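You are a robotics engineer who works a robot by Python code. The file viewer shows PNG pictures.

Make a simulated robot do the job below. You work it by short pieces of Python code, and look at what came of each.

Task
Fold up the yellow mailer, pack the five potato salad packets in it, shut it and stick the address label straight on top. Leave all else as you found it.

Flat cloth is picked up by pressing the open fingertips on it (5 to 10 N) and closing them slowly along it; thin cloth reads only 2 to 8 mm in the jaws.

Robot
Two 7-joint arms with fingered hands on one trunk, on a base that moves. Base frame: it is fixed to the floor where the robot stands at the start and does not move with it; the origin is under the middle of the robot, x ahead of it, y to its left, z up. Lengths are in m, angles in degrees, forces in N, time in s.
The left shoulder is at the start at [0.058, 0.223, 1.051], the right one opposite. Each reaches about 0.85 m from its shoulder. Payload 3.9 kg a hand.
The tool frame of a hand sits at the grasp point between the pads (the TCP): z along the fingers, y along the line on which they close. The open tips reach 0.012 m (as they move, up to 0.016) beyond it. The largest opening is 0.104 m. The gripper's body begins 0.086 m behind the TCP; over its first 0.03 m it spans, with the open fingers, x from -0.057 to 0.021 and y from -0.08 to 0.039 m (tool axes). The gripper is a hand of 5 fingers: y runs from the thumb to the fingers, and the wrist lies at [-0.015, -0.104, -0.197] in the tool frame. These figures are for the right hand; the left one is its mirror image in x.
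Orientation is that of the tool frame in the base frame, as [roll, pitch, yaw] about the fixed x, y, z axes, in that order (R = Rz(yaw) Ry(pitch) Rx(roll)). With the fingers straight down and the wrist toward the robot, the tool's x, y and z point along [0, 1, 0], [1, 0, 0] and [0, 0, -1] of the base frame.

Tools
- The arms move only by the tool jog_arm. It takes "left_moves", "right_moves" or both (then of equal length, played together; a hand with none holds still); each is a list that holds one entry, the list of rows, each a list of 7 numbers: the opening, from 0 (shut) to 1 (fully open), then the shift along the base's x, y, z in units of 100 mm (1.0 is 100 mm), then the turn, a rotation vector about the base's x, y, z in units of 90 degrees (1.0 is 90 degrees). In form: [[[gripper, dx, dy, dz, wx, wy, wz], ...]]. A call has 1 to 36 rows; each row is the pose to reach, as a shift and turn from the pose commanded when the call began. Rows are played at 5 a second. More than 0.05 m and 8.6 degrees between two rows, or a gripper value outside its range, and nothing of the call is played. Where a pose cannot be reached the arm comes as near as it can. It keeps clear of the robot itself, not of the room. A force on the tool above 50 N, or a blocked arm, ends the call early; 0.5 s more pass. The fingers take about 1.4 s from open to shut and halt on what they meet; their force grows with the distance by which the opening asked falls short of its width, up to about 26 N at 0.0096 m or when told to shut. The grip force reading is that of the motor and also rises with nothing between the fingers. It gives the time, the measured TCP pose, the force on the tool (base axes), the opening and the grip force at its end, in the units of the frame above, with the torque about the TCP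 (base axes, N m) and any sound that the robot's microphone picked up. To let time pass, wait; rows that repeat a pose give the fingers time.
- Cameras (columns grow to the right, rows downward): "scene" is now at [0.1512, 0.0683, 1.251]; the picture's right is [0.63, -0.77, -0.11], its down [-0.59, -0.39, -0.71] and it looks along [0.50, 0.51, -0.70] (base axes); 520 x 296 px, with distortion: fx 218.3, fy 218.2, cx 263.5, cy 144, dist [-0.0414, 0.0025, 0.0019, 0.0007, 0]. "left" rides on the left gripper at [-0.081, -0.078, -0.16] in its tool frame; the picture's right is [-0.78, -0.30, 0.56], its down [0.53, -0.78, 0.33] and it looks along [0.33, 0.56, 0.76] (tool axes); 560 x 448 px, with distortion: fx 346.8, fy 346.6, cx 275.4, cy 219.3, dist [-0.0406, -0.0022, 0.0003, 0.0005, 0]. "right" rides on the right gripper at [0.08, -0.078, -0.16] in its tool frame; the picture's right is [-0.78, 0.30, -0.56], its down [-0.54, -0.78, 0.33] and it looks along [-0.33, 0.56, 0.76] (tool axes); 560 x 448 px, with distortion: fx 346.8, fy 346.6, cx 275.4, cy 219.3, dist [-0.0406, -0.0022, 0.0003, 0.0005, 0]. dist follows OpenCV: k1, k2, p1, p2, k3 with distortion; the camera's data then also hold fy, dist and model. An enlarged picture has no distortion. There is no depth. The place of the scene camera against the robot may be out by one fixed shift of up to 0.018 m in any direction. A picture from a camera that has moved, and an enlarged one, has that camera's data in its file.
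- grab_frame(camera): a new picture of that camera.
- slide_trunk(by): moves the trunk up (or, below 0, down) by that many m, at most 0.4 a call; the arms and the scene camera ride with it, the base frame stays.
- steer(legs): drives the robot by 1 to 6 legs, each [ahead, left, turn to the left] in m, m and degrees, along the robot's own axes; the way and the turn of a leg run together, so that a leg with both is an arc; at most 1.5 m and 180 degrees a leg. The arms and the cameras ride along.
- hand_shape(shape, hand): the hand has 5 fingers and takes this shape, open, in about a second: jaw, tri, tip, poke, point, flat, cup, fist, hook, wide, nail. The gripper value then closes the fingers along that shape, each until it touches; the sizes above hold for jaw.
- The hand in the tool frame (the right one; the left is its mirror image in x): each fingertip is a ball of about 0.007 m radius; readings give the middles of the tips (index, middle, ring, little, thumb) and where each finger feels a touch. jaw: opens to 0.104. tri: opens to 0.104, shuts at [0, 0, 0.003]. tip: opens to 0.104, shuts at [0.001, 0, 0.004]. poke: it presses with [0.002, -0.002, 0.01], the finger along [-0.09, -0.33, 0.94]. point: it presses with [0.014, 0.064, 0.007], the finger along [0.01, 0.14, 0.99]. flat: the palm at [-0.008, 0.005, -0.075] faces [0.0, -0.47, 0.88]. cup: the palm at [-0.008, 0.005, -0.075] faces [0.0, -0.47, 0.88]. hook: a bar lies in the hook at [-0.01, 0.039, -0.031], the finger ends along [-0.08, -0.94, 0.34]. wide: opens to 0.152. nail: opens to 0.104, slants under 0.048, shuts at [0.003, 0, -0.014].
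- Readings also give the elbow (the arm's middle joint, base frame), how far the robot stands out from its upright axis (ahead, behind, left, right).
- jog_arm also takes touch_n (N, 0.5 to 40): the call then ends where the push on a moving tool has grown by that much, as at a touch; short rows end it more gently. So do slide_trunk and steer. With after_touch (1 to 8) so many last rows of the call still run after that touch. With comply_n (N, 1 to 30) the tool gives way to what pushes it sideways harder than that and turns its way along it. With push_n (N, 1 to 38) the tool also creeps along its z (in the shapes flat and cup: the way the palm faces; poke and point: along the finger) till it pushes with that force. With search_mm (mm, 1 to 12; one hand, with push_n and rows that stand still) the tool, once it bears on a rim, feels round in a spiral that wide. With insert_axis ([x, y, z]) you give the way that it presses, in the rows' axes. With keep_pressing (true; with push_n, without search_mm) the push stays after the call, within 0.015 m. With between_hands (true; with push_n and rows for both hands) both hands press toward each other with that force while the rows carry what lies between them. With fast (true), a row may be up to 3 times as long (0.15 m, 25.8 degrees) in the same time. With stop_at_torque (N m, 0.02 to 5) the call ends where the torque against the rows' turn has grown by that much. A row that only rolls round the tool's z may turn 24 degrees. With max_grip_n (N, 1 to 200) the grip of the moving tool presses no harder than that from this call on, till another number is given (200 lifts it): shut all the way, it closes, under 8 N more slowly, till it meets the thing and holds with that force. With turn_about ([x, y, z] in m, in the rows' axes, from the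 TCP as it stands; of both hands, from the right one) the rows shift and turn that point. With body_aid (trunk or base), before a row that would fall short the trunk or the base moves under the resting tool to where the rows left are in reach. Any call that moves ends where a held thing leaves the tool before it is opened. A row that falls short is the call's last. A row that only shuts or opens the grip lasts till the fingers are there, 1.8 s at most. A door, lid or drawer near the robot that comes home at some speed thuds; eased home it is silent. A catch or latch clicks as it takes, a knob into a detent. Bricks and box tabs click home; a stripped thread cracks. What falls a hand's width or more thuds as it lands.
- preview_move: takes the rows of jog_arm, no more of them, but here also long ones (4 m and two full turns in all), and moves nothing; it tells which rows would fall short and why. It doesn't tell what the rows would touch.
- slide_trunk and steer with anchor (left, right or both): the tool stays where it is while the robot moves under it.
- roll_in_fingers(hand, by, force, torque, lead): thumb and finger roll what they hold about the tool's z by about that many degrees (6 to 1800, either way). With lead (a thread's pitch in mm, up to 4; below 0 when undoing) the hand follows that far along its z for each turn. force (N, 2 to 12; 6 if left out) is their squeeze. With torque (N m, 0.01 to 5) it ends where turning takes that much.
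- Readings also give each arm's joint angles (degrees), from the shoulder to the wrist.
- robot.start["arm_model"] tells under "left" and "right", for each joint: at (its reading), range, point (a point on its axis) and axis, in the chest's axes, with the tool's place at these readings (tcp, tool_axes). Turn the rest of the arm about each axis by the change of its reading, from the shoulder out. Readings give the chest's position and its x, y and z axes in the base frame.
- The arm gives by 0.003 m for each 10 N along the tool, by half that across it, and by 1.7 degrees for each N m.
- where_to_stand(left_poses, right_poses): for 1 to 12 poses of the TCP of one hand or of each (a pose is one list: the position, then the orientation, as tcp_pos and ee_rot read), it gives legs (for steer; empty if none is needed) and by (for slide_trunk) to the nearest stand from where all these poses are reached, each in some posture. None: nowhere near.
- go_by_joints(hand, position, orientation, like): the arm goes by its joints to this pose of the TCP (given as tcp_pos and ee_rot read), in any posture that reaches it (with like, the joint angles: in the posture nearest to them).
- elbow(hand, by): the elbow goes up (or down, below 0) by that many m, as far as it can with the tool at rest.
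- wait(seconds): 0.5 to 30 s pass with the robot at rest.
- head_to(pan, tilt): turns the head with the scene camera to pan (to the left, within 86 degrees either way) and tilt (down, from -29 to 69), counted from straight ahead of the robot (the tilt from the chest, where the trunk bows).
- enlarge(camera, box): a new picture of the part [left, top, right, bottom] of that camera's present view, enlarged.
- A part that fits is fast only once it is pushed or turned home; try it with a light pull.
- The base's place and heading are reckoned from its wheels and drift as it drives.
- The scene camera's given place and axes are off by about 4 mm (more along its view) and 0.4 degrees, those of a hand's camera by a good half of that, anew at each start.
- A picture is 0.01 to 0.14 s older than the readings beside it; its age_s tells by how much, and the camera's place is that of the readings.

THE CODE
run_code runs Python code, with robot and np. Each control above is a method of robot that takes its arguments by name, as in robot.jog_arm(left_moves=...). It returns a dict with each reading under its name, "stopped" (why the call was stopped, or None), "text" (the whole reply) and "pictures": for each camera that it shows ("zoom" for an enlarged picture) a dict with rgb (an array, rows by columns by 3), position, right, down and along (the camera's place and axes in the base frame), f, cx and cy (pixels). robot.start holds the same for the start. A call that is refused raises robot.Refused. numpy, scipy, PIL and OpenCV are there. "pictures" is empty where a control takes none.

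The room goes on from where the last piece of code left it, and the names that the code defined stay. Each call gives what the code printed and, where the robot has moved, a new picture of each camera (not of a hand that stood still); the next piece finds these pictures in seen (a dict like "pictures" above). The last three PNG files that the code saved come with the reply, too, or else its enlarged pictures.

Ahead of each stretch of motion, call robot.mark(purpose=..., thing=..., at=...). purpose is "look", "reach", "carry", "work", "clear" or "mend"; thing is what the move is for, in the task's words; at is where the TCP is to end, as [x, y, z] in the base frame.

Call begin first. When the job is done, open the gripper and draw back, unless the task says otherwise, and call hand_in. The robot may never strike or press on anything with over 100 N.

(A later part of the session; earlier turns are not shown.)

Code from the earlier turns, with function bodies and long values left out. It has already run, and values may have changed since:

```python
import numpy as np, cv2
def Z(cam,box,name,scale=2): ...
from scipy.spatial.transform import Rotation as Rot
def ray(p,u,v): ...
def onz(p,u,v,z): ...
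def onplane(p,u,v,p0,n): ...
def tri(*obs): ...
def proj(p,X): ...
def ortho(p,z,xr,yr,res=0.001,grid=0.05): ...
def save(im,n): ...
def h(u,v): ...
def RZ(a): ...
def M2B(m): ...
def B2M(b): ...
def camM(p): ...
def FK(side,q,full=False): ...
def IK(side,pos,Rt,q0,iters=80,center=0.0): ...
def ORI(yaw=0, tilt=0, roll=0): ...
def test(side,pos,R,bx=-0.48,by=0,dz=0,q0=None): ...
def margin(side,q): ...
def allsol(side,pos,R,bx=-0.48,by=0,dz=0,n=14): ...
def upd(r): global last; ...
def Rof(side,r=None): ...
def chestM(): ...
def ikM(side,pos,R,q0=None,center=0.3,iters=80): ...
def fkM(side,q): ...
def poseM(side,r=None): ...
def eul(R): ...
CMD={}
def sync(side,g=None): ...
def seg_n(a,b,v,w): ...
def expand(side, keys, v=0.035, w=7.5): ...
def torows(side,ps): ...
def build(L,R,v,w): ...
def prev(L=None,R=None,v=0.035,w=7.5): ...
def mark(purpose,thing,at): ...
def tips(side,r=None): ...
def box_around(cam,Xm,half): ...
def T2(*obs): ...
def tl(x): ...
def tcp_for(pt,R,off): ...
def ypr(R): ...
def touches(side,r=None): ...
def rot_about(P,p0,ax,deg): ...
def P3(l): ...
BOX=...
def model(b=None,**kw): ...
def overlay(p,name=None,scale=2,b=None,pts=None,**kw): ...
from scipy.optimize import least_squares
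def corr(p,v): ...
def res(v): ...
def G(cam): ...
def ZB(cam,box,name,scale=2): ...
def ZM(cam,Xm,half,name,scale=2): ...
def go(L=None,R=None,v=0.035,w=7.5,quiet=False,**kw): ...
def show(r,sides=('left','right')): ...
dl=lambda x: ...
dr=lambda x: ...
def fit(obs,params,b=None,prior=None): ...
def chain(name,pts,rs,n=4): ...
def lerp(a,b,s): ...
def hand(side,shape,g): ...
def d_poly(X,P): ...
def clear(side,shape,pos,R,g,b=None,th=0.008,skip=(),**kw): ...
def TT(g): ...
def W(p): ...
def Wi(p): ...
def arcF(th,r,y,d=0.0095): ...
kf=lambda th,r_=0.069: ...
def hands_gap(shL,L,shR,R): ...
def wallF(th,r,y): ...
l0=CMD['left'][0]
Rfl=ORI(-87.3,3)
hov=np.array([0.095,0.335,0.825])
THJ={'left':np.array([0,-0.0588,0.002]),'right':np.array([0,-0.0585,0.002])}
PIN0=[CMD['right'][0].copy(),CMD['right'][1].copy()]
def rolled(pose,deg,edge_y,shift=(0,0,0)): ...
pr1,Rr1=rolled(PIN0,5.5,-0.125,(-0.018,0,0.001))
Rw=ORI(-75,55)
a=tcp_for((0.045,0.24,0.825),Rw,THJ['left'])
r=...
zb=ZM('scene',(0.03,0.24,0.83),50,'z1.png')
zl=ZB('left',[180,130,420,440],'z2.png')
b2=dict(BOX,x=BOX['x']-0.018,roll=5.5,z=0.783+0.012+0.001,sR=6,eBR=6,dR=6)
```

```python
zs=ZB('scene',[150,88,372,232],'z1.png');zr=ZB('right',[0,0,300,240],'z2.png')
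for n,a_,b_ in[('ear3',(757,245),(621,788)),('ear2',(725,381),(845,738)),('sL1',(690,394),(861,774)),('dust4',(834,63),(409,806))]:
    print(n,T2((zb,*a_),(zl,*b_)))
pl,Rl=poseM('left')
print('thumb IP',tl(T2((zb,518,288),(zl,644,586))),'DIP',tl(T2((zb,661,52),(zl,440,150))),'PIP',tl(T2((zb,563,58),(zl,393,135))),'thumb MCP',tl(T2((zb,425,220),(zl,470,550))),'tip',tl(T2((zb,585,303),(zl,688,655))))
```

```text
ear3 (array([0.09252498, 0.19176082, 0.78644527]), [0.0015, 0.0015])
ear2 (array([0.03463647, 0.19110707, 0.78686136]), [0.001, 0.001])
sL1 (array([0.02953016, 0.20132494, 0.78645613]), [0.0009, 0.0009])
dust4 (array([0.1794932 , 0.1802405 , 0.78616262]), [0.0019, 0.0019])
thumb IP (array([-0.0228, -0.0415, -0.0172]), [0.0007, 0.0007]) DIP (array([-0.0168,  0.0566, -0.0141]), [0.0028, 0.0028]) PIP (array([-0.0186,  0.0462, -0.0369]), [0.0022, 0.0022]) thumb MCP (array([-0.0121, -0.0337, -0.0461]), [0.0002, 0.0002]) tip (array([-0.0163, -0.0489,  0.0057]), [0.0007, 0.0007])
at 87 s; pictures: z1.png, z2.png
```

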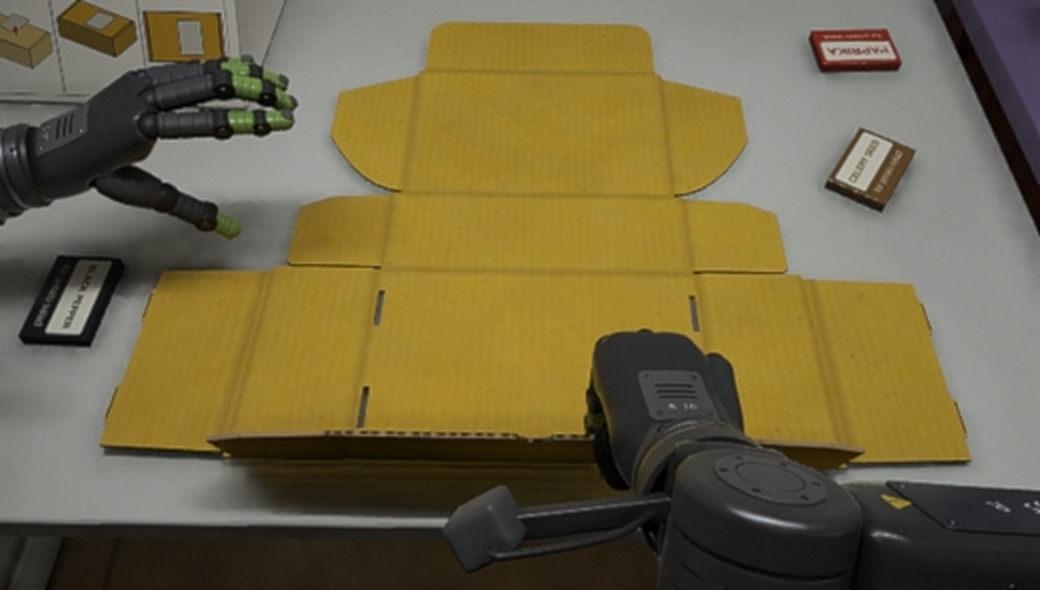

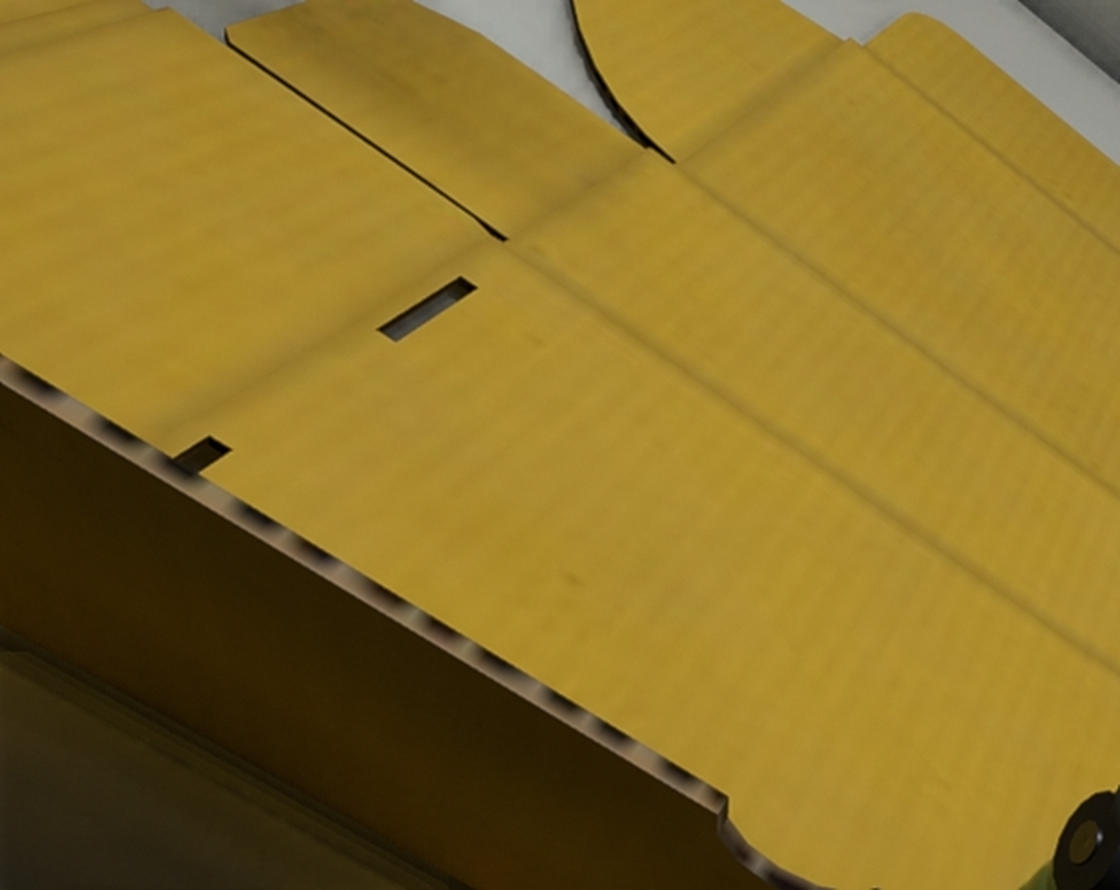

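```python
sync('right')
pr2=CMD['right'][0]+[0.012,0.003,0.085];Rr2=ORI(2.7,-10,3)
r=prev(R=[(pr2,Rr2,0.0,6)])
if 'every row' in r['text']:
    mark('work','tilt the yellow mailer to get under its back ear',pr2)
    r=go(R=[(pr2,Rr2,0.0,6)]);print(r['left_fingertips'],tips('left')[4])
zb=ZM('scene',(0.03,0.24,0.83),50,'z1.png');zl=ZB('left',[180,130,480,440],'z2.png')
```

```text
6 rows: every row is in reach
right fingertips at the last pose, as now bent (base frame): [[0.529, 0.127, 0.923], [0.537, 0.112, 0.922], [0.546, 0.097, 0.925], [0.555, 0.084, 0.936], [0.522, 0.115, 0.926]]
  off right [-0.0019  0.0012 -0.001 ] 0.1
t 89.0 stopped None
right M [-0.133  -0.0505  0.9263] [2.7, -10.0, 3.1] F [ 0.6 -0.3 -0.2] open 0.0 grip 20.3 q [66, 29, -66, 128, 49, -106, 81]
   index [-0.133  -0.0435  0.9229] thumb [-0.1452 -0.05    0.9261]
   touch right [[-0.1376, -0.043, 0.9232], [-0.1371, -0.0605, 0.9216], [-0.1377, -0.0784, 0.9245], None, [-0.1398, -0.0509, 0.9256]]
[[-0.0069, 0.0543, 0.0044], [0.0104, 0.0591, 0.0035], [0.0272, 0.06, 0.0003], [0.0431, 0.0571, -0.0179], [0.0, -0.0595, 0.0011]] [0.04355672 0.23735853 0.82401414]
at 89 s; pictures: scene, right, left, z1.png, z2.png
```

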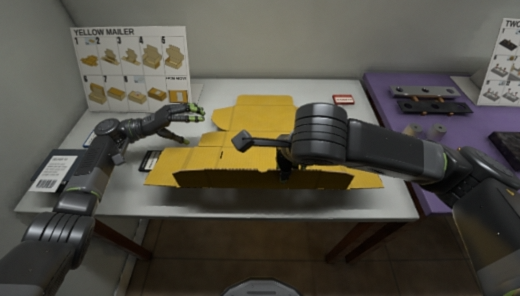

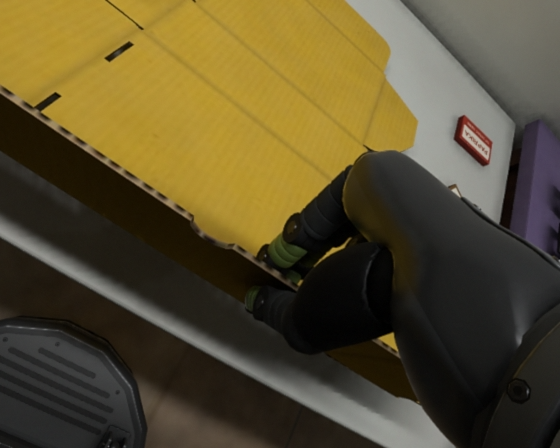

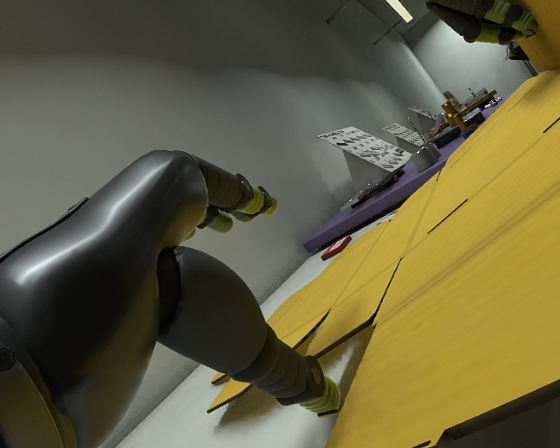

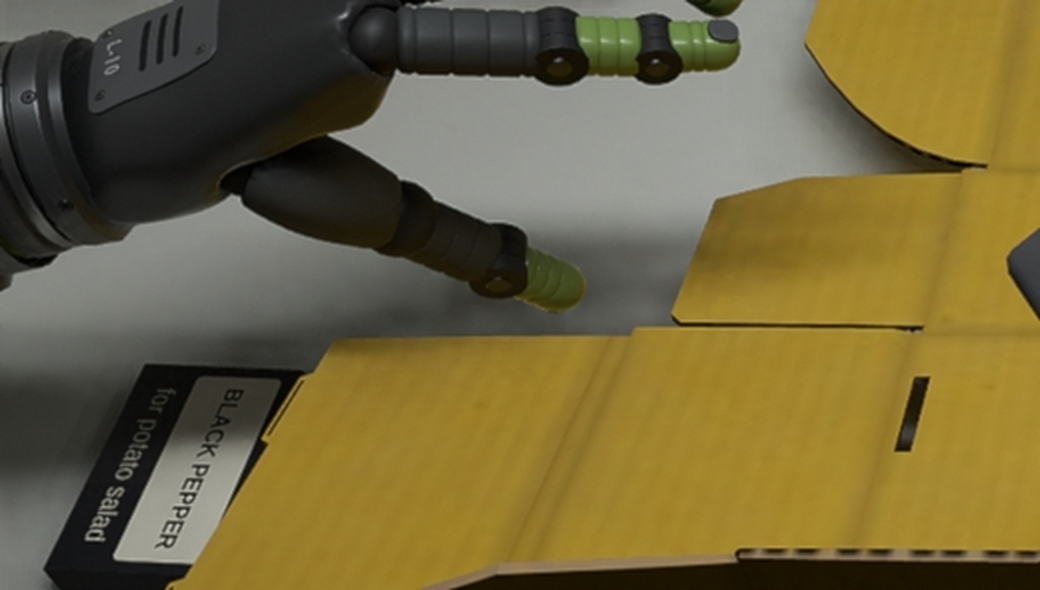

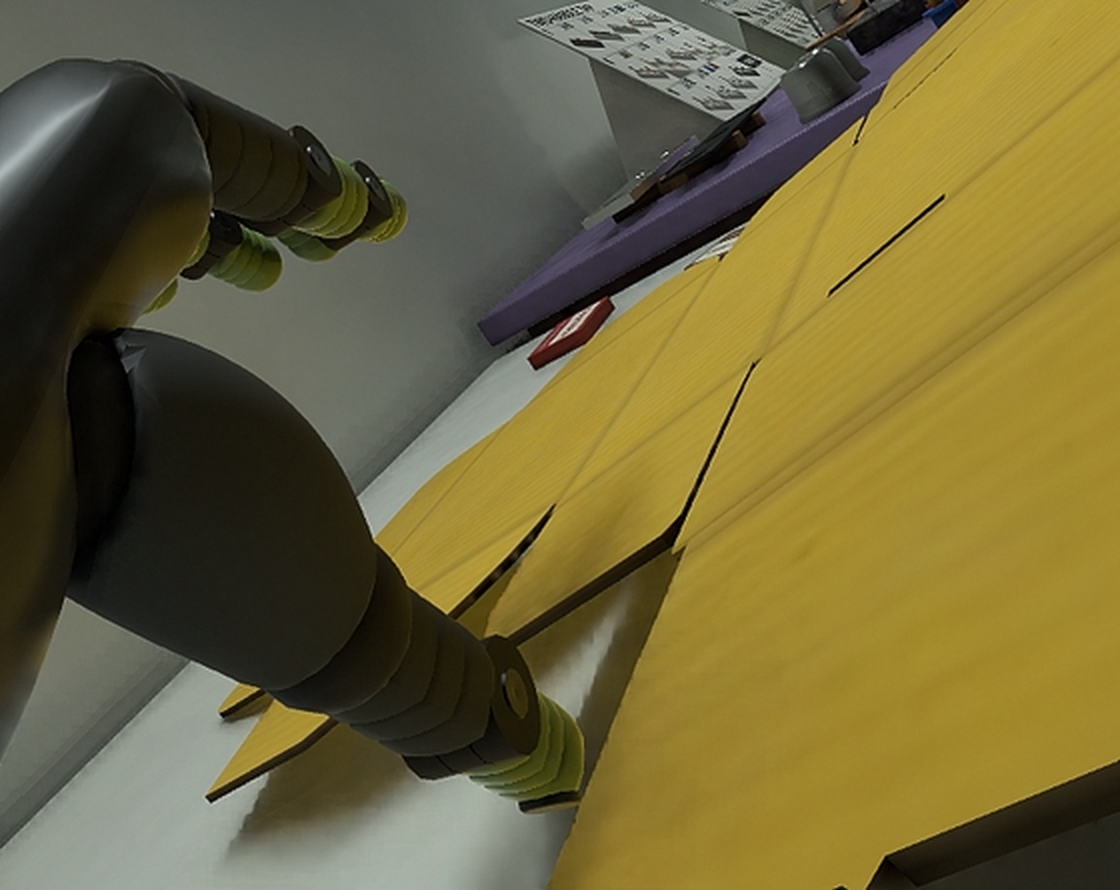

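```python
for n,a_,b_ in[('ear3',(716,199),(484,637)),('ear2',(672,315),(668,530)),('sL1',(634,328),(672,550)),('dust4',(805,44),(329,718)),('corner',(922,328),(755,363))]:
    print(n,T2((zb,*a_),(zl,*b_)))
print('tip',T2((zb,560,286),(zl,548,752)),'IP',T2((zb,497,284),(zl,514,692)),tips('left')[4])
obs=[(zb,(716,199),'eBL',3),(zb,(672,315),'eBL',2),(zb,(634,328),'sL',1),(zb,(330,340),'iL',1),(zb,(805,44),'dL',4),(zb,(914,377),'slotBL',2),(zb,(895,451),'slotBL',3),(zb,(737,550),'front',1),
(zl,(668,530),'eBL',2),(zl,(672,550),'sL',1),(zl,(329,718),'dL',4),(zl,(206,795),'dL',5),(zl,(829,293),'slotBL',1),(zl,(943,195),'slotBL',0)]
o=fit(obs,['x','y','z','yaw','pitch','roll','F','B','lid','sL'],dict(BOX,pitch=20,z=0.85,B=8))
bl=dict(BOX,**o);m=model(bl);print(m['eBL'].round(4),m['iL'][[0,1,10]].round(4))
```

```text
ear3 (array([0.07772304, 0.19409226, 0.82457043]), [0.0013, 0.0013])
ear2 (array([0.02308099, 0.19455081, 0.83342299]), [0.0008, 0.0008])
sL1 (array([0.01821547, 0.20482104, 0.8338596 ]), [0.0013, 0.0013])
dust4 (array([0.15807295, 0.18091513, 0.81150807]), [0.0009, 0.0009])
corner (array([0.01930483, 0.1193024 , 0.83382771]), [0.001, 0.001])
tip (array([0.04204818, 0.23544534, 0.82269975]), [0.0006, 0.0006]) IP (array([0.02934727, 0.24676836, 0.84023312]), [0.0015, 0.0015]) [0.04355672 0.23735853 0.82401414]
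{'x': -0.063, 'y': -0.0057, 'z': 0.8569, 'yaw': -0.3945, 'pitch': 14.6348, 'roll': -0.3202, 'F': 76.5527, 'B': 1.4287, 'lid': 6.1371, 'sL': -0.4084} res [ 1.7  0.1  0.2 -1.8  0.3 -2.3  2.3 -1.9  1.2 -2.5 -1.1 -1.7 -2.3 -1.1
  0.2  0.1  1.7 -0.5  3.8 -1.  -7.8  9.2  3.5 -3.5  1.9 -1.6  1.6 -0.5]
[[0.0194 0.1172 0.835 ]
 [0.0208 0.1917 0.8343]
 [0.0232 0.1942 0.8337]
 [0.0797 0.1938 0.8205]
 [0.0917 0.1702 0.8178]
 [0.0949 0.1167 0.8173]] [[ 0.0135  0.211   0.8354]
 [ 0.0111  0.2911  0.8351]
 [-0.1344  0.2921  0.8731]]
at 89 s; pictures: none, as the robot has not moved
```

```python
def TTs(side,g): return np.array([0.001 if side=='right' else -0.001,-(0.104*g/2+0.008),-0.015])
r=upd(robot.hand_shape(shape='nail',hand='left'));sync('left',1.0)
g=0.44;Rk=ORI(-82,28)
k0=tcp_for((0.053,0.218,0.811),Rk,TTs('left',g));k1=tcp_for((0.057,0.178,0.811),Rk,TTs('left',g))
Lk=[(k0+[0,0.012,0.016],ORI(-80,32),g,5),(k0,Rk,g,2)]
for i,(p,R,gg) in enumerate(expand('left',Lk+[(k1,Rk,g,3)])): print(i,clear('left','nail',p,R,gg,b=bl))
r=prev(L=Lk+[(k1,Rk,g,3)])
if 'every row' in r['text']:
    mark('reach','left back ear of the yellow mailer',k1)
    r=go(L=Lk)
zb=ZM('scene',(0.03,0.2,0.83),44,'z1.png');zl=ZB('left',[180,130,480,440],'z2.png')
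```

```text
0 {}
1 {}
2 {}
3 {}
4 {}
5 {}
6 {'eBL': ('ixtip', 6)}
7 {'eBL': ('ixtip', 6)}
8 {'eBL': ('thtip', 6)}
9 {'eBL': ('thtip', 6)}
10 rows: every row is in reach
left fingertips at the last pose, as now bent (base frame): [[0.649, 0.338, 0.835], [0.618, 0.404, 0.848], [0.628, 0.418, 0.854], [0.634, 0.428, 0.859], [0.595, 0.424, 0.783]]
t 91.8 stopped None
left M [0.058  0.1849 0.8124] [-82.2, 27.7, -0.2] F [ 0.1  0.3 -0.6] open 0.0453 grip 0.2 q [50, 28, -32, 50, 106, -80, -88]
   index [0.0605 0.1666 0.8385] thumb [0.0527 0.2173 0.8125]
   touch right [[-0.137, -0.0467, 0.9225], [-0.1371, -0.0613, 0.9218], [-0.1363, -0.0779, 0.9242], None, [-0.1402, -0.0506, 0.9261]]
at 92 s; pictures: scene, left, z1.png, z2.png
```

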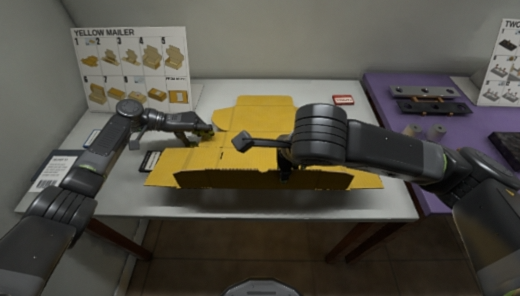

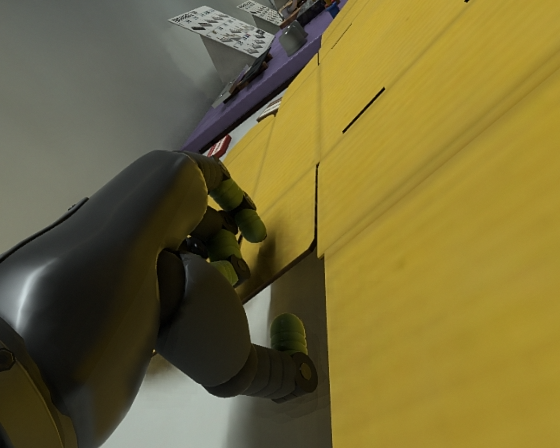

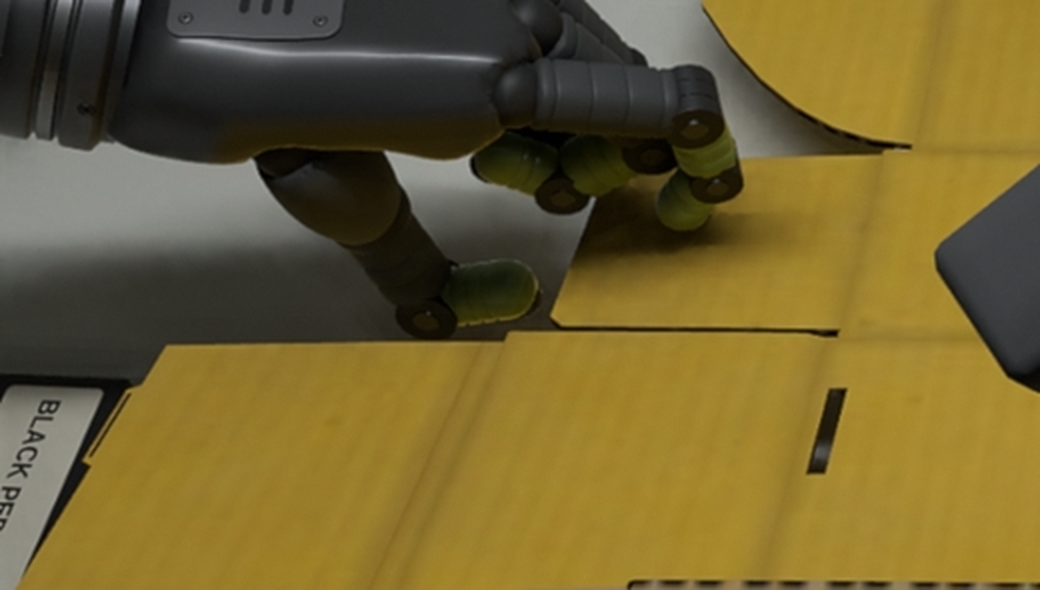

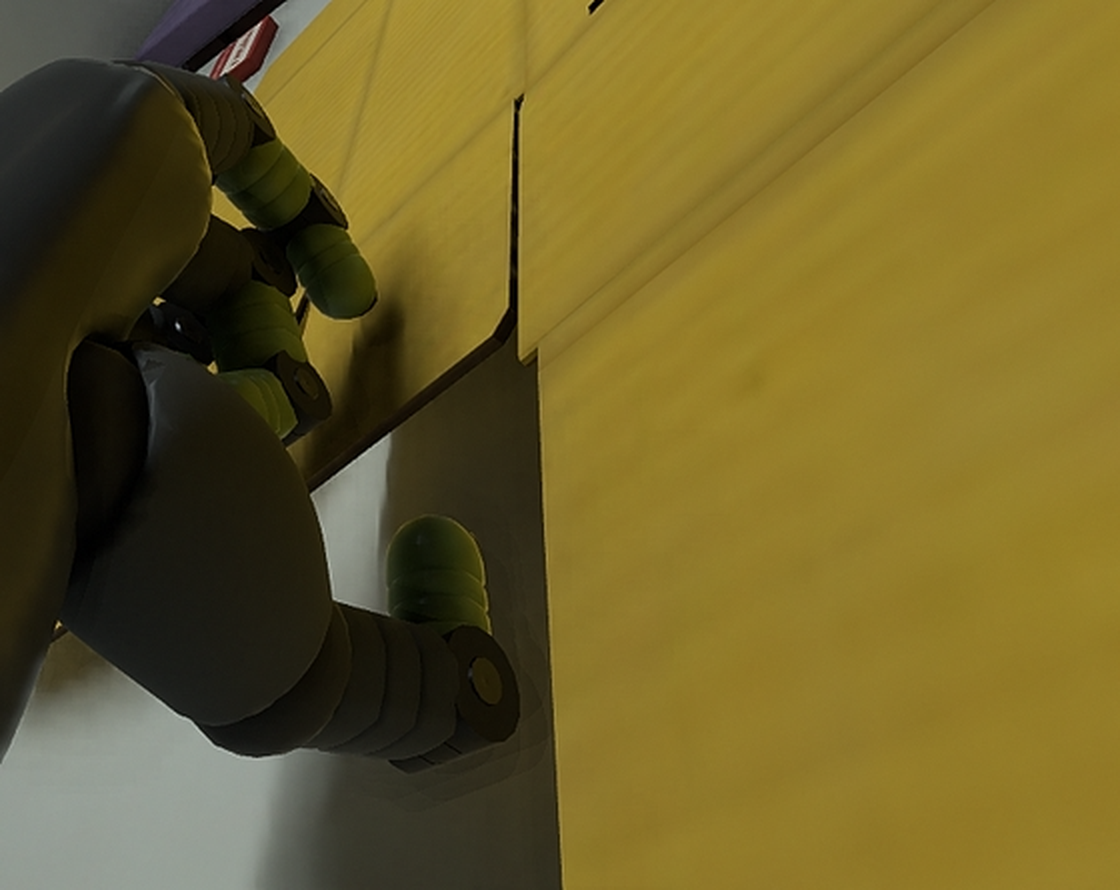

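```python
sync('right')
Rk2=ORI(-84,15);k2=tcp_for((0.058,0.176,0.796),Rk2,TTs('left',g))
r0=CMD['right'][0];rd=np.array([-0.152,-0.052,PIN0[0][2]+0.001])
mark('work','hook the thumb under the left back ear',k2)
r=go(L=[(k1,Rk,g,2),(k1,Rk,g,2),(k2,Rk2,g,5)],R=[(None,None,None,2),(rd,ORI(0.5,10,0),0.0,7)])
zs=ZB('scene',[150,88,372,232],'z1.png');zl=ZB('left',[180,130,480,440],'z2.png')
```

```text
off left [-0.0013  0.0016 -0.0003] 0.3
t 94.2 stopped None
left M [0.0612 0.1441 0.7892] [-84.2, 14.9, 0.2] F [ 0.   0.5 -0.8] open 0.0442 grip 0.1 q [53, 24, -40, 53, 94, -75, -80]
   index [0.0622 0.119  0.8104] thumb [0.0571 0.1763 0.7953]
right M [-0.1521 -0.0527  0.8364] [0.3, 10.1, -0.2] F [ 0.1 -0.4  1.6] open 0.0 grip 19.9 q [58, 29, -93, 134, 7, -105, 94]
   index [-0.1505 -0.0475  0.8333] thumb [-0.1624 -0.0536  0.8318]
   touch left [None, None, None, None, [0.0565, 0.1756, 0.8029]]
   touch right [[-0.155, -0.0473, 0.8326], [-0.1552, -0.0626, 0.8319], [-0.157, -0.0797, 0.8343], None, [-0.159, -0.0539, 0.8331]]
at 94 s; pictures: scene, right, left, z1.png, z2.png
```

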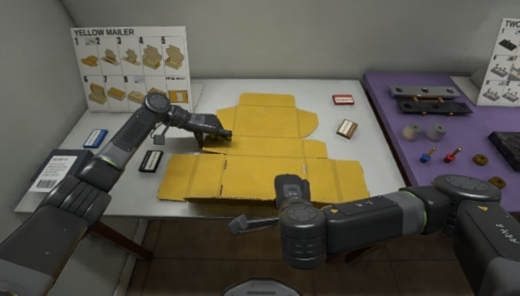

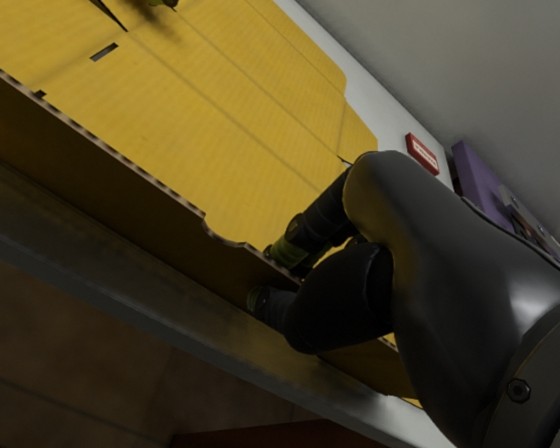

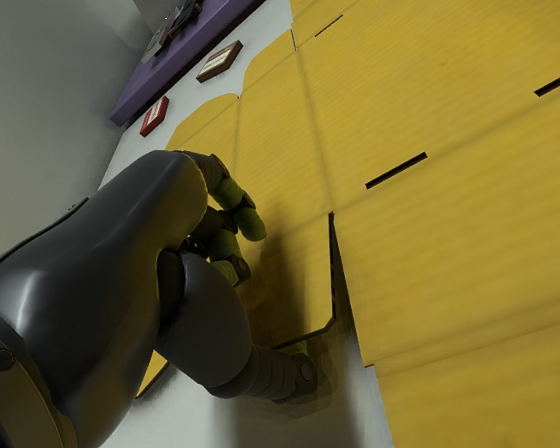

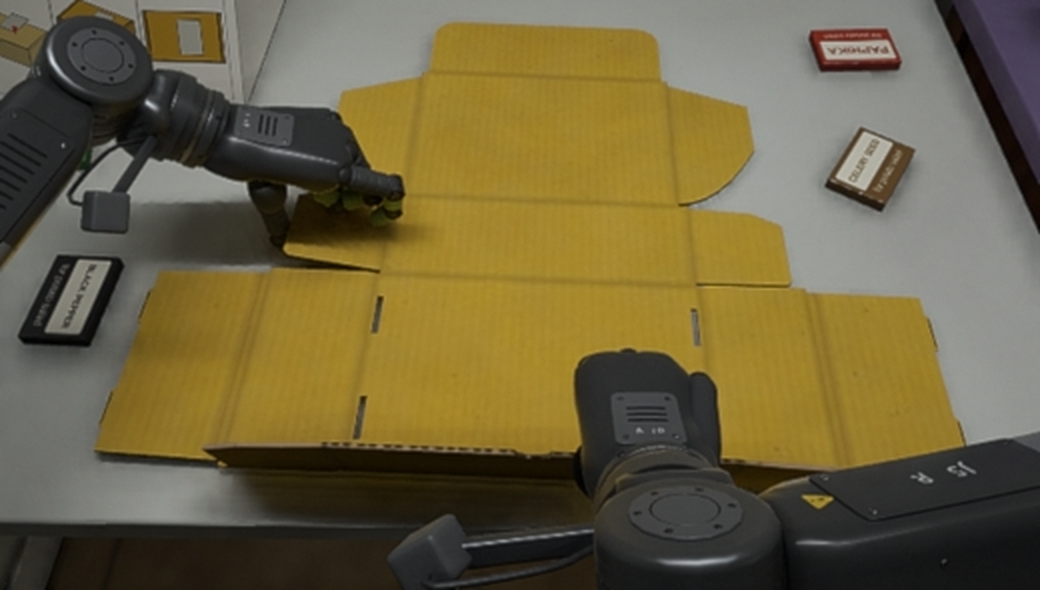

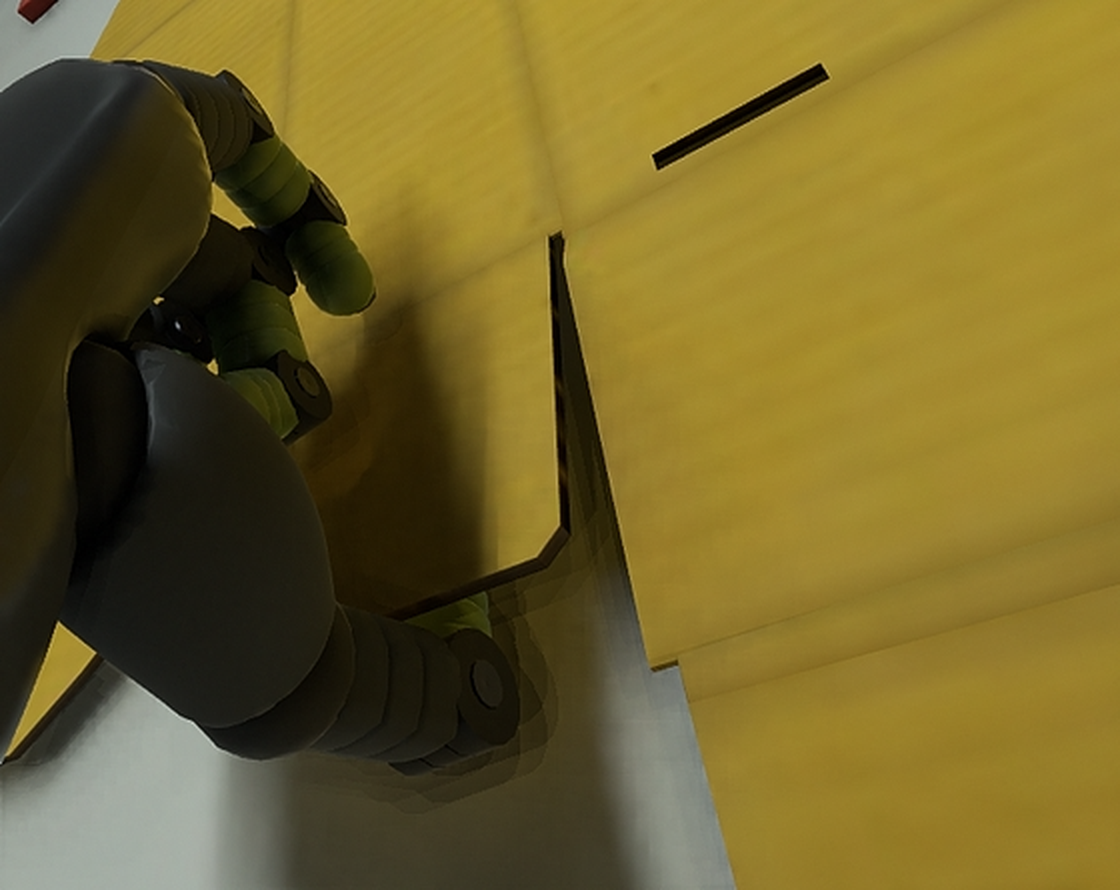

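```python
o=fit([(zs,(95,450),'iL',10),(zs,(160,271),'iL',1),(zs,(919,298),'iR',1),(zs,(782,225),'eBR',3),(zs,(747,107),'dR',5),(zs,(323,443),'front',1)],['x','y','yaw','F'],dict(BOX,x=-0.06))
BOX.update(o)
sync('right');r0=CMD['right'][0]
Rh=ORI(20,10);hp_=W((0.017,-0.015,0.0));hp_[2]=0.803
Rk_=[(r0,None,0.2,2),(r0+[0.0,0,0.05],None,0.25,3),(hp_+[-0.025,0,0.075],Rh,0.1,3),(hp_,Rh,0.0,4)]
for i,(p,R,gg) in enumerate(expand('right',Rk_)): print(i,clear('right','jaw',p,R,gg))
print(clear('right','jaw',hp_-[0,0,0.009],Rh,0,B=93,th=0.02))
r=prev(R=Rk_)
if 'every row' in r['text']:
    mark('reach','bottom panel of the yellow mailer',hp_-[0,0,0.009])
    r=go(R=Rk_,max_grip_n=8)
    if not r['stopped']:
        mark('work','hold the yellow mailer down',hp_-[0,0,0.01])
        r=go(R=[(hp_-[0,0,0.015],Rh,0.0,3)],touch_n=12)
zs=ZB('scene',[150,88,372,232],'z1.png');overlay(zs,'z1.png',eBL=18);zl=ZB('left',[180,130,480,440],'z2.png');overlay(zl,'z2.png',eBL=18)
```

```text
{'x': -0.0605, 'y': -0.0077, 'yaw': -1.4376, 'F': 76.0978} res [ 1.5 -0.1  2.   1.4 -1.   0.8 -1.1  0.2 -0.1 -0.7 -1.2 -0.2]
0 {'front': ('thtip', 1)}
1 {'front': ('thtip', 6)}
2 {'front': ('thtip', 3)}
3 {'front': ('thtip', 1)}
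4 {}
5 {}
6 {}
7 {}
8 {}
9 {}
10 {}
11 {'bottom': ('thtip', 7)}
{'bottom': ('thtip', -2), 'back': ('l2', 15), 'lid': ('l2', 16), 'table': ('thtip', 2)}
12 rows: every row is in reach
right fingertips at the last pose, as now bent (base frame): [[0.598, 0.188, 0.8], [0.609, 0.178, 0.799], [0.62, 0.165, 0.802], [0.629, 0.153, 0.814], [0.594, 0.175, 0.798]]
  off right [-0.0005  0.0037 -0.0006] 0.3
t 98.2 stopped None
right M [-0.0444 -0.0194  0.8024] [19.8, 9.7, 0.0] F [-0.4 -0.1  0.2] open 0.0 grip 7.6 q [62, 32, -89, 112, 16, -67, 73]
   index [-0.0412 -0.0116  0.799 ] thumb [-0.0503 -0.0215  0.799 ]
   touch left [None, None, None, None, [0.057, 0.175, 0.8025]]
t 99.9 stopped stopped in row 3 (right hand): the force on the tool changed by as much as was asked; the commanded pose now lies on the row's line, as far along as the tool got
right M [-0.0423 -0.0242  0.7959] [19.9, 10.1, 0.0] F [ 0.4 -0.1  1.6] open 0.0 grip 7.4 q [62, 32, -90, 112, 14, -66, 73]
   index [-0.0383 -0.0155  0.7924] thumb [-0.0453 -0.0256  0.7932]
   touch left [None, None, None, None, [0.0566, 0.1751, 0.8019]]
at 100 s; pictures: scene, right, z1.png, z2.png
```

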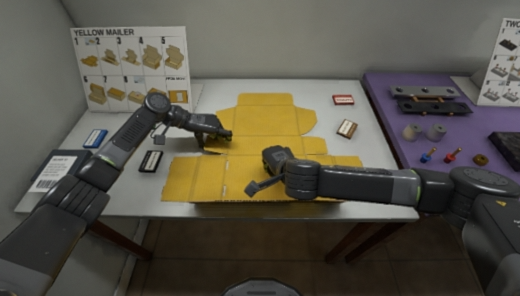

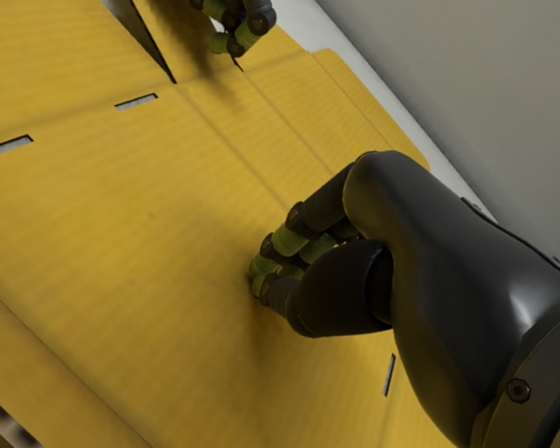

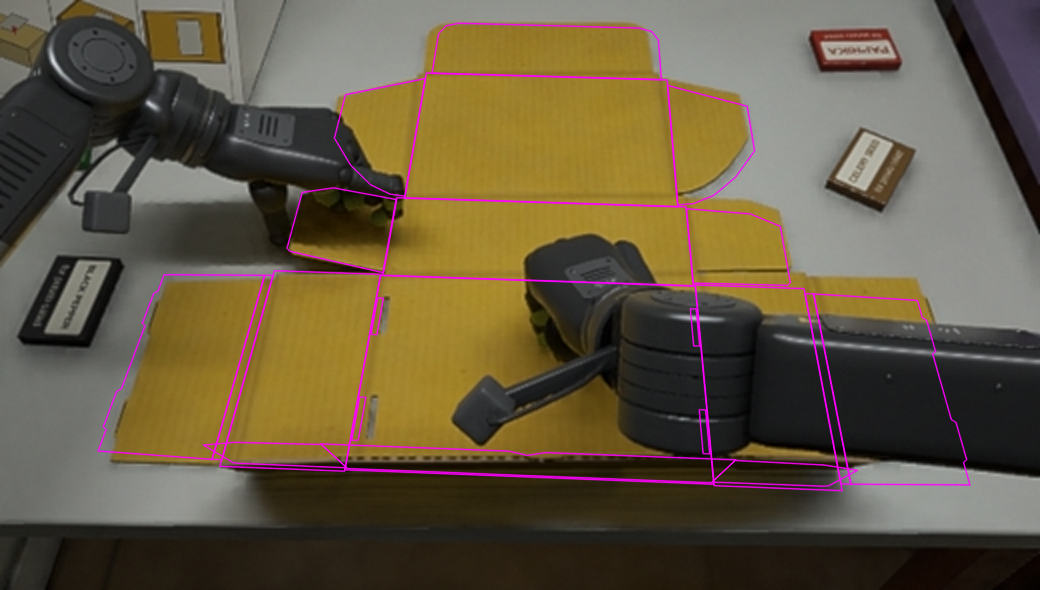

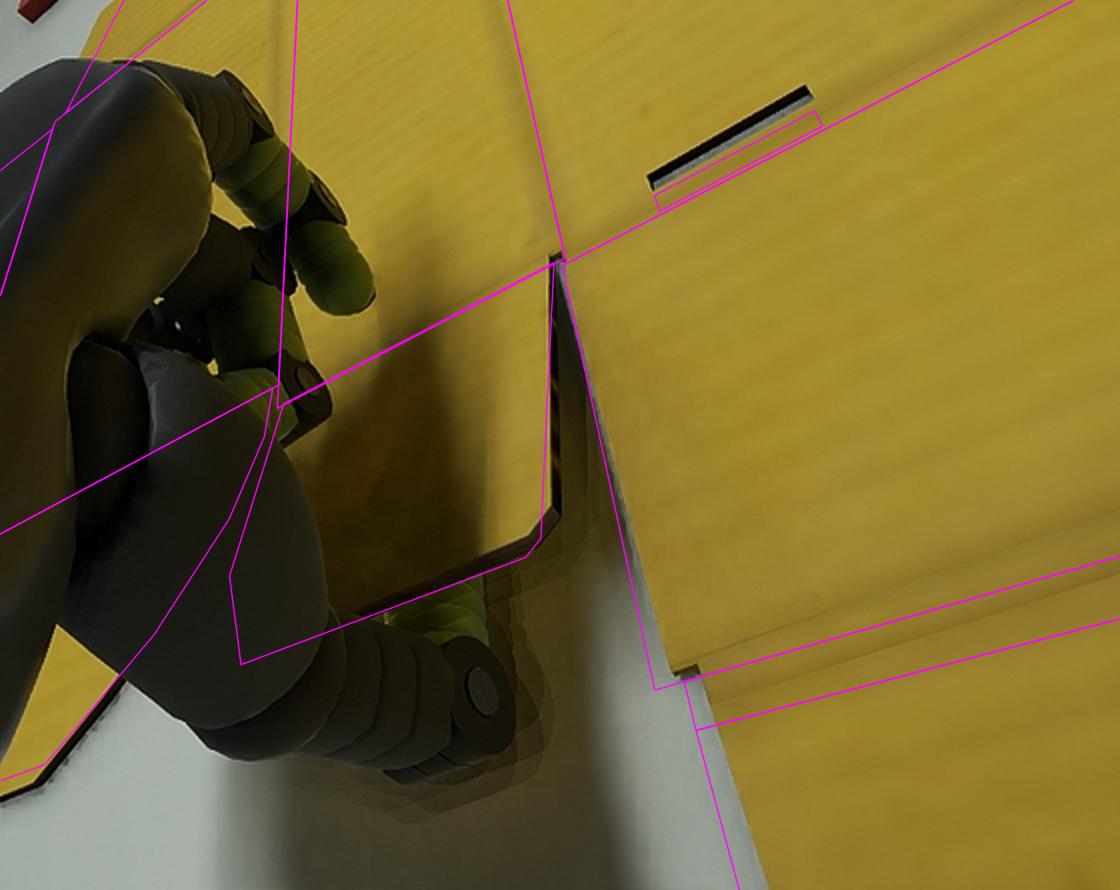

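```python
r=go(R=[(None,None,0.0,4)],push_n=20,keep_pressing=True)
zs=ZB('scene',[150,88,372,232],'z1.png');zl=ZB('left',[180,130,480,440],'z2.png')
def autofit(p,params,b=None,panels=None,rad=6,iters=3,show_=True):
    # fit parameters so that the model's outer edges sit on the yellow/table boundary
    b=dict(b or BOX);im=p['rgb'].astype(np.float32)
    yel=cv2.GaussianBlur((im[...,0]-im[...,2])/(im.sum(2)+30)*3,(0,0),0.7)
    sc=np.array([0.001 if k in'xyz' else 1.0 for k in params]);v=np.array([b[k] for k in params])/sc
    def samp(v):
        m=model(b,**dict(zip(params,v*sc)));A=[];B=[]
        for k in panels:
            P=m[k]
            for i in range(len(P)):
                n=max(1,int(LEN[k][i]/0.008))
                for s in (np.arange(n)+0.5)/n: A.append(P[i]*(1-s)+P[(i+1)%len(P)]*s);B.append(P[(i+1)%len(P)]-P[i])
        A=np.array(A);B=np.array(B);u=proj(p,A);t=proj(p,A+B*0.01)-u;t/=np.linalg.norm(t,axis=1)[:,None]+1e-9
        return u,np.stack([-t[:,1],t[:,0]],1)
    for it in range(iters):
        u,n=samp(v);ss=np.arange(-rad,rad+0.1,0.25);Q=(u[:,None]+n[:,None]*ss[None,:,None]).astype(np.float32)
        Y=cv2.remap(yel,Q[...,0],Q[...,1],cv2.INTER_LINEAR,borderValue=0.5);Br=cv2.remap(im.mean(2),Q[...,0],Q[...,1],cv2.INTER_LINEAR,borderValue=0)
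        a,c=Y[:,0],Y[:,-1];ok=(np.minimum(a,c)<0.2)&(np.maximum(a,c)>0.7)&(np.where(a<c,Br[:,0],Br[:,-1])>85)
        k=np.abs(Y-(a+c)[:,None]/2).argmin(1);tg=u+n*ss[k][:,None]
        s=least_squares(lambda v:((samp(v)[0]-tg)*n).sum(1)[ok],v,loss='soft_l1',f_scale=0.5);v=s.x;rad=max(3,rad*0.6)
    o={k:round(float(x),4) for k,x in zip(params,v*sc)}
    if show_:print(o,ok.sum(),np.abs(s.fun).mean().round(2))
    return o
LEN={k:np.linalg.norm(np.roll(P,-1,0)-P,axis=1) for k,P in model().items()}
BOX.update(x=-0.057,y=-0.011,yaw=0.7,eBL=18)
o=autofit(zs,['x','y','yaw'],panels=['iL','iR','eBR','dR','dL','tuck'],rad=8);BOX.update(o)
overlay(zs,'z1.png');overlay(zl,'z2.png');print(Wi(tips('left')[4]))
```

```text
t 101.0 stopped None
right M [-0.0433 -0.0238  0.7952] [20.1, 10.5, 0.2] F [-5.8 -3.4 19.9] open 0.0 grip 8.0 q [61, 32, -89, 112, 14, -65, 73]
   index [-0.0393 -0.0151  0.7918] thumb [-0.0449 -0.0251  0.7926]
   touch left [None, None, None, None, [0.055, 0.1737, 0.8038]]
   touch right [None, None, None, None, [-0.0447, -0.0232, 0.7859]]
  > left_mean force: [0.33, 0.88, -1.2]
  > right_mean force: [-2.65, -4.03, 14.74]
  > right_still pressing with: 20
{'x': -0.055, 'y': -0.0152, 'yaw': 1.4401} 145 0.32
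[0.11373953 0.18842951 0.79852163]
at 101 s; pictures: scene, z1.png, z2.png
```

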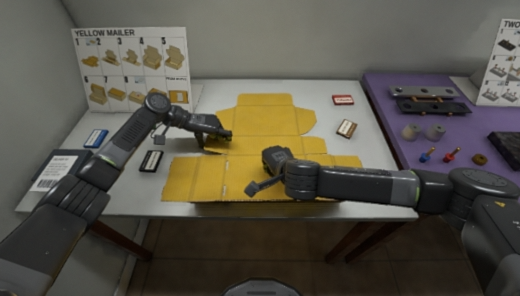

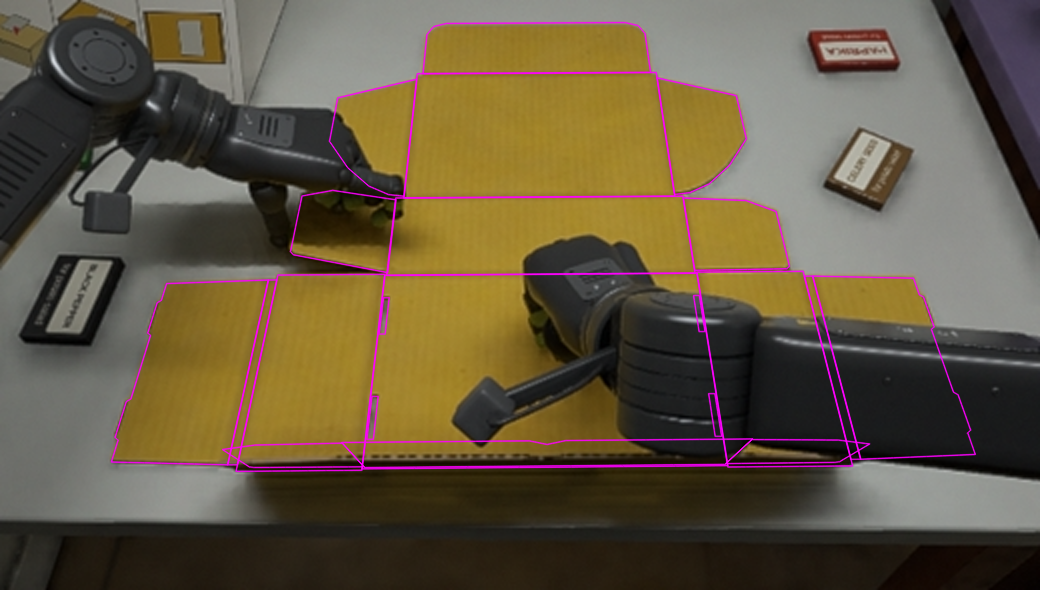

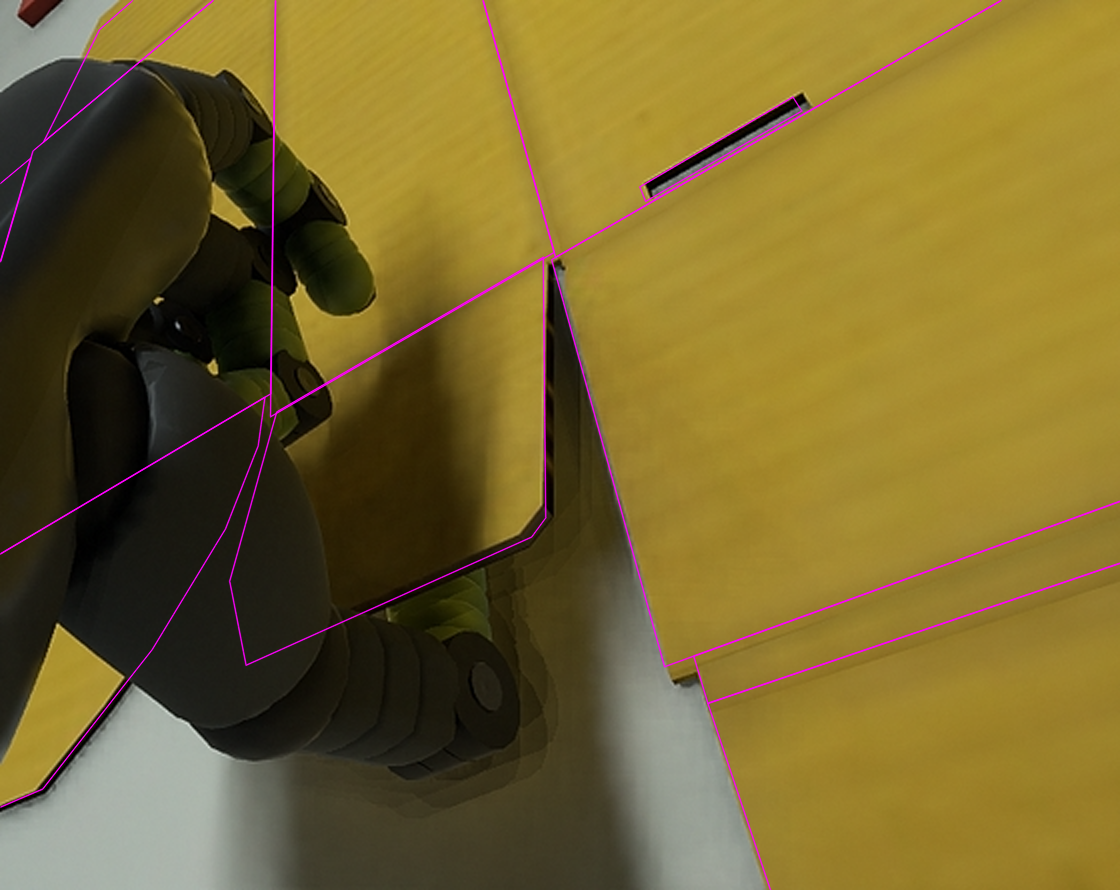

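```python
BOX.update(x=-0.056,y=-0.0148,F=70)
def arcE(th,r,x,s=1,d=0.0095,y0=0.1235):
    t=np.radians(th);return W([x,s*(y0+r*np.cos(t)+d*np.sin(t)),0.7815+r*np.sin(t)-d*np.cos(t)])
sync('left')
def ke(th,r_=0.065):
    s=np.clip((th-25)/60,0,1);R_=ORI(-84-4.6*s,15-12*s);return (tcp_for(arcE(th,r_,0.114),R_,TTs('left',g)),R_,g,1)
K=[ke(t) for t in(35,48,61,74,87,100,112,122)]
for k,t in zip(K,(35,48,61,74,87,100,112,122)): print(t,clear('left','nail',*k[:3],eBL=t),hands_gap('nail',k,'jaw',CMD['right']))
r=prev(L=K)
if 'every row' in r['text']:
    mark('work','fold up the left back ear of the yellow mailer',K[-1][0])
    r=go(L=K+[K[-1]])
    zl=G('left');overlay(zl,'z1.png',eBL=122)
```

```text
35 {'eBL': ('thtip', 2)} ('ix2', 'ix2', 114)
48 {'eBL': ('thtip', 2)} ('ix2', 'ix2', 107)
61 {'eBL': ('thtip', 2)} ('ix2', 'ix2', 98)
74 {'eBL': ('thtip', 2)} ('ix2', 'ix2', 89)
87 {'eBL': ('thtip', 2)} ('ix2', 'ix2', 80)
100 {'eBL': ('thtip', 2)} ('ix2', 'ix2', 73)
112 {'eBL': ('thtip', 2)} ('ix1', 'ix2', 69)
122 {'eBL': ('thtip', 2)} ('ix2', 'm2', 64)
8 rows: every row is in reach
left fingertips at the last pose, as now bent (base frame): [[0.673, 0.27, 0.841], [0.665, 0.306, 0.872], [0.678, 0.316, 0.88], [0.687, 0.322, 0.887], [0.645, 0.324, 0.839]]
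  off left [ 0.002  -0.0001 -0.0035] 0.5
t 103.8 stopped None
left M [0.0593 0.0534 0.8248] [-88.4, 2.8, 0.4] F [0.5 0.5 0.3] open 0.0458 grip 0.0 q [61, 16, -50, 58, 84, -76, -63]
   index [0.0585 0.0244 0.8402] thumb [0.0566 0.0845 0.8381]
   touch left [None, None, None, None, [0.0608, 0.0802, 0.829]]
   touch right [None, None, None, None, [-0.0452, -0.0236, 0.7859]]
  > right_still pressing with: 20
at 104 s; pictures: scene, left, z1.png
```

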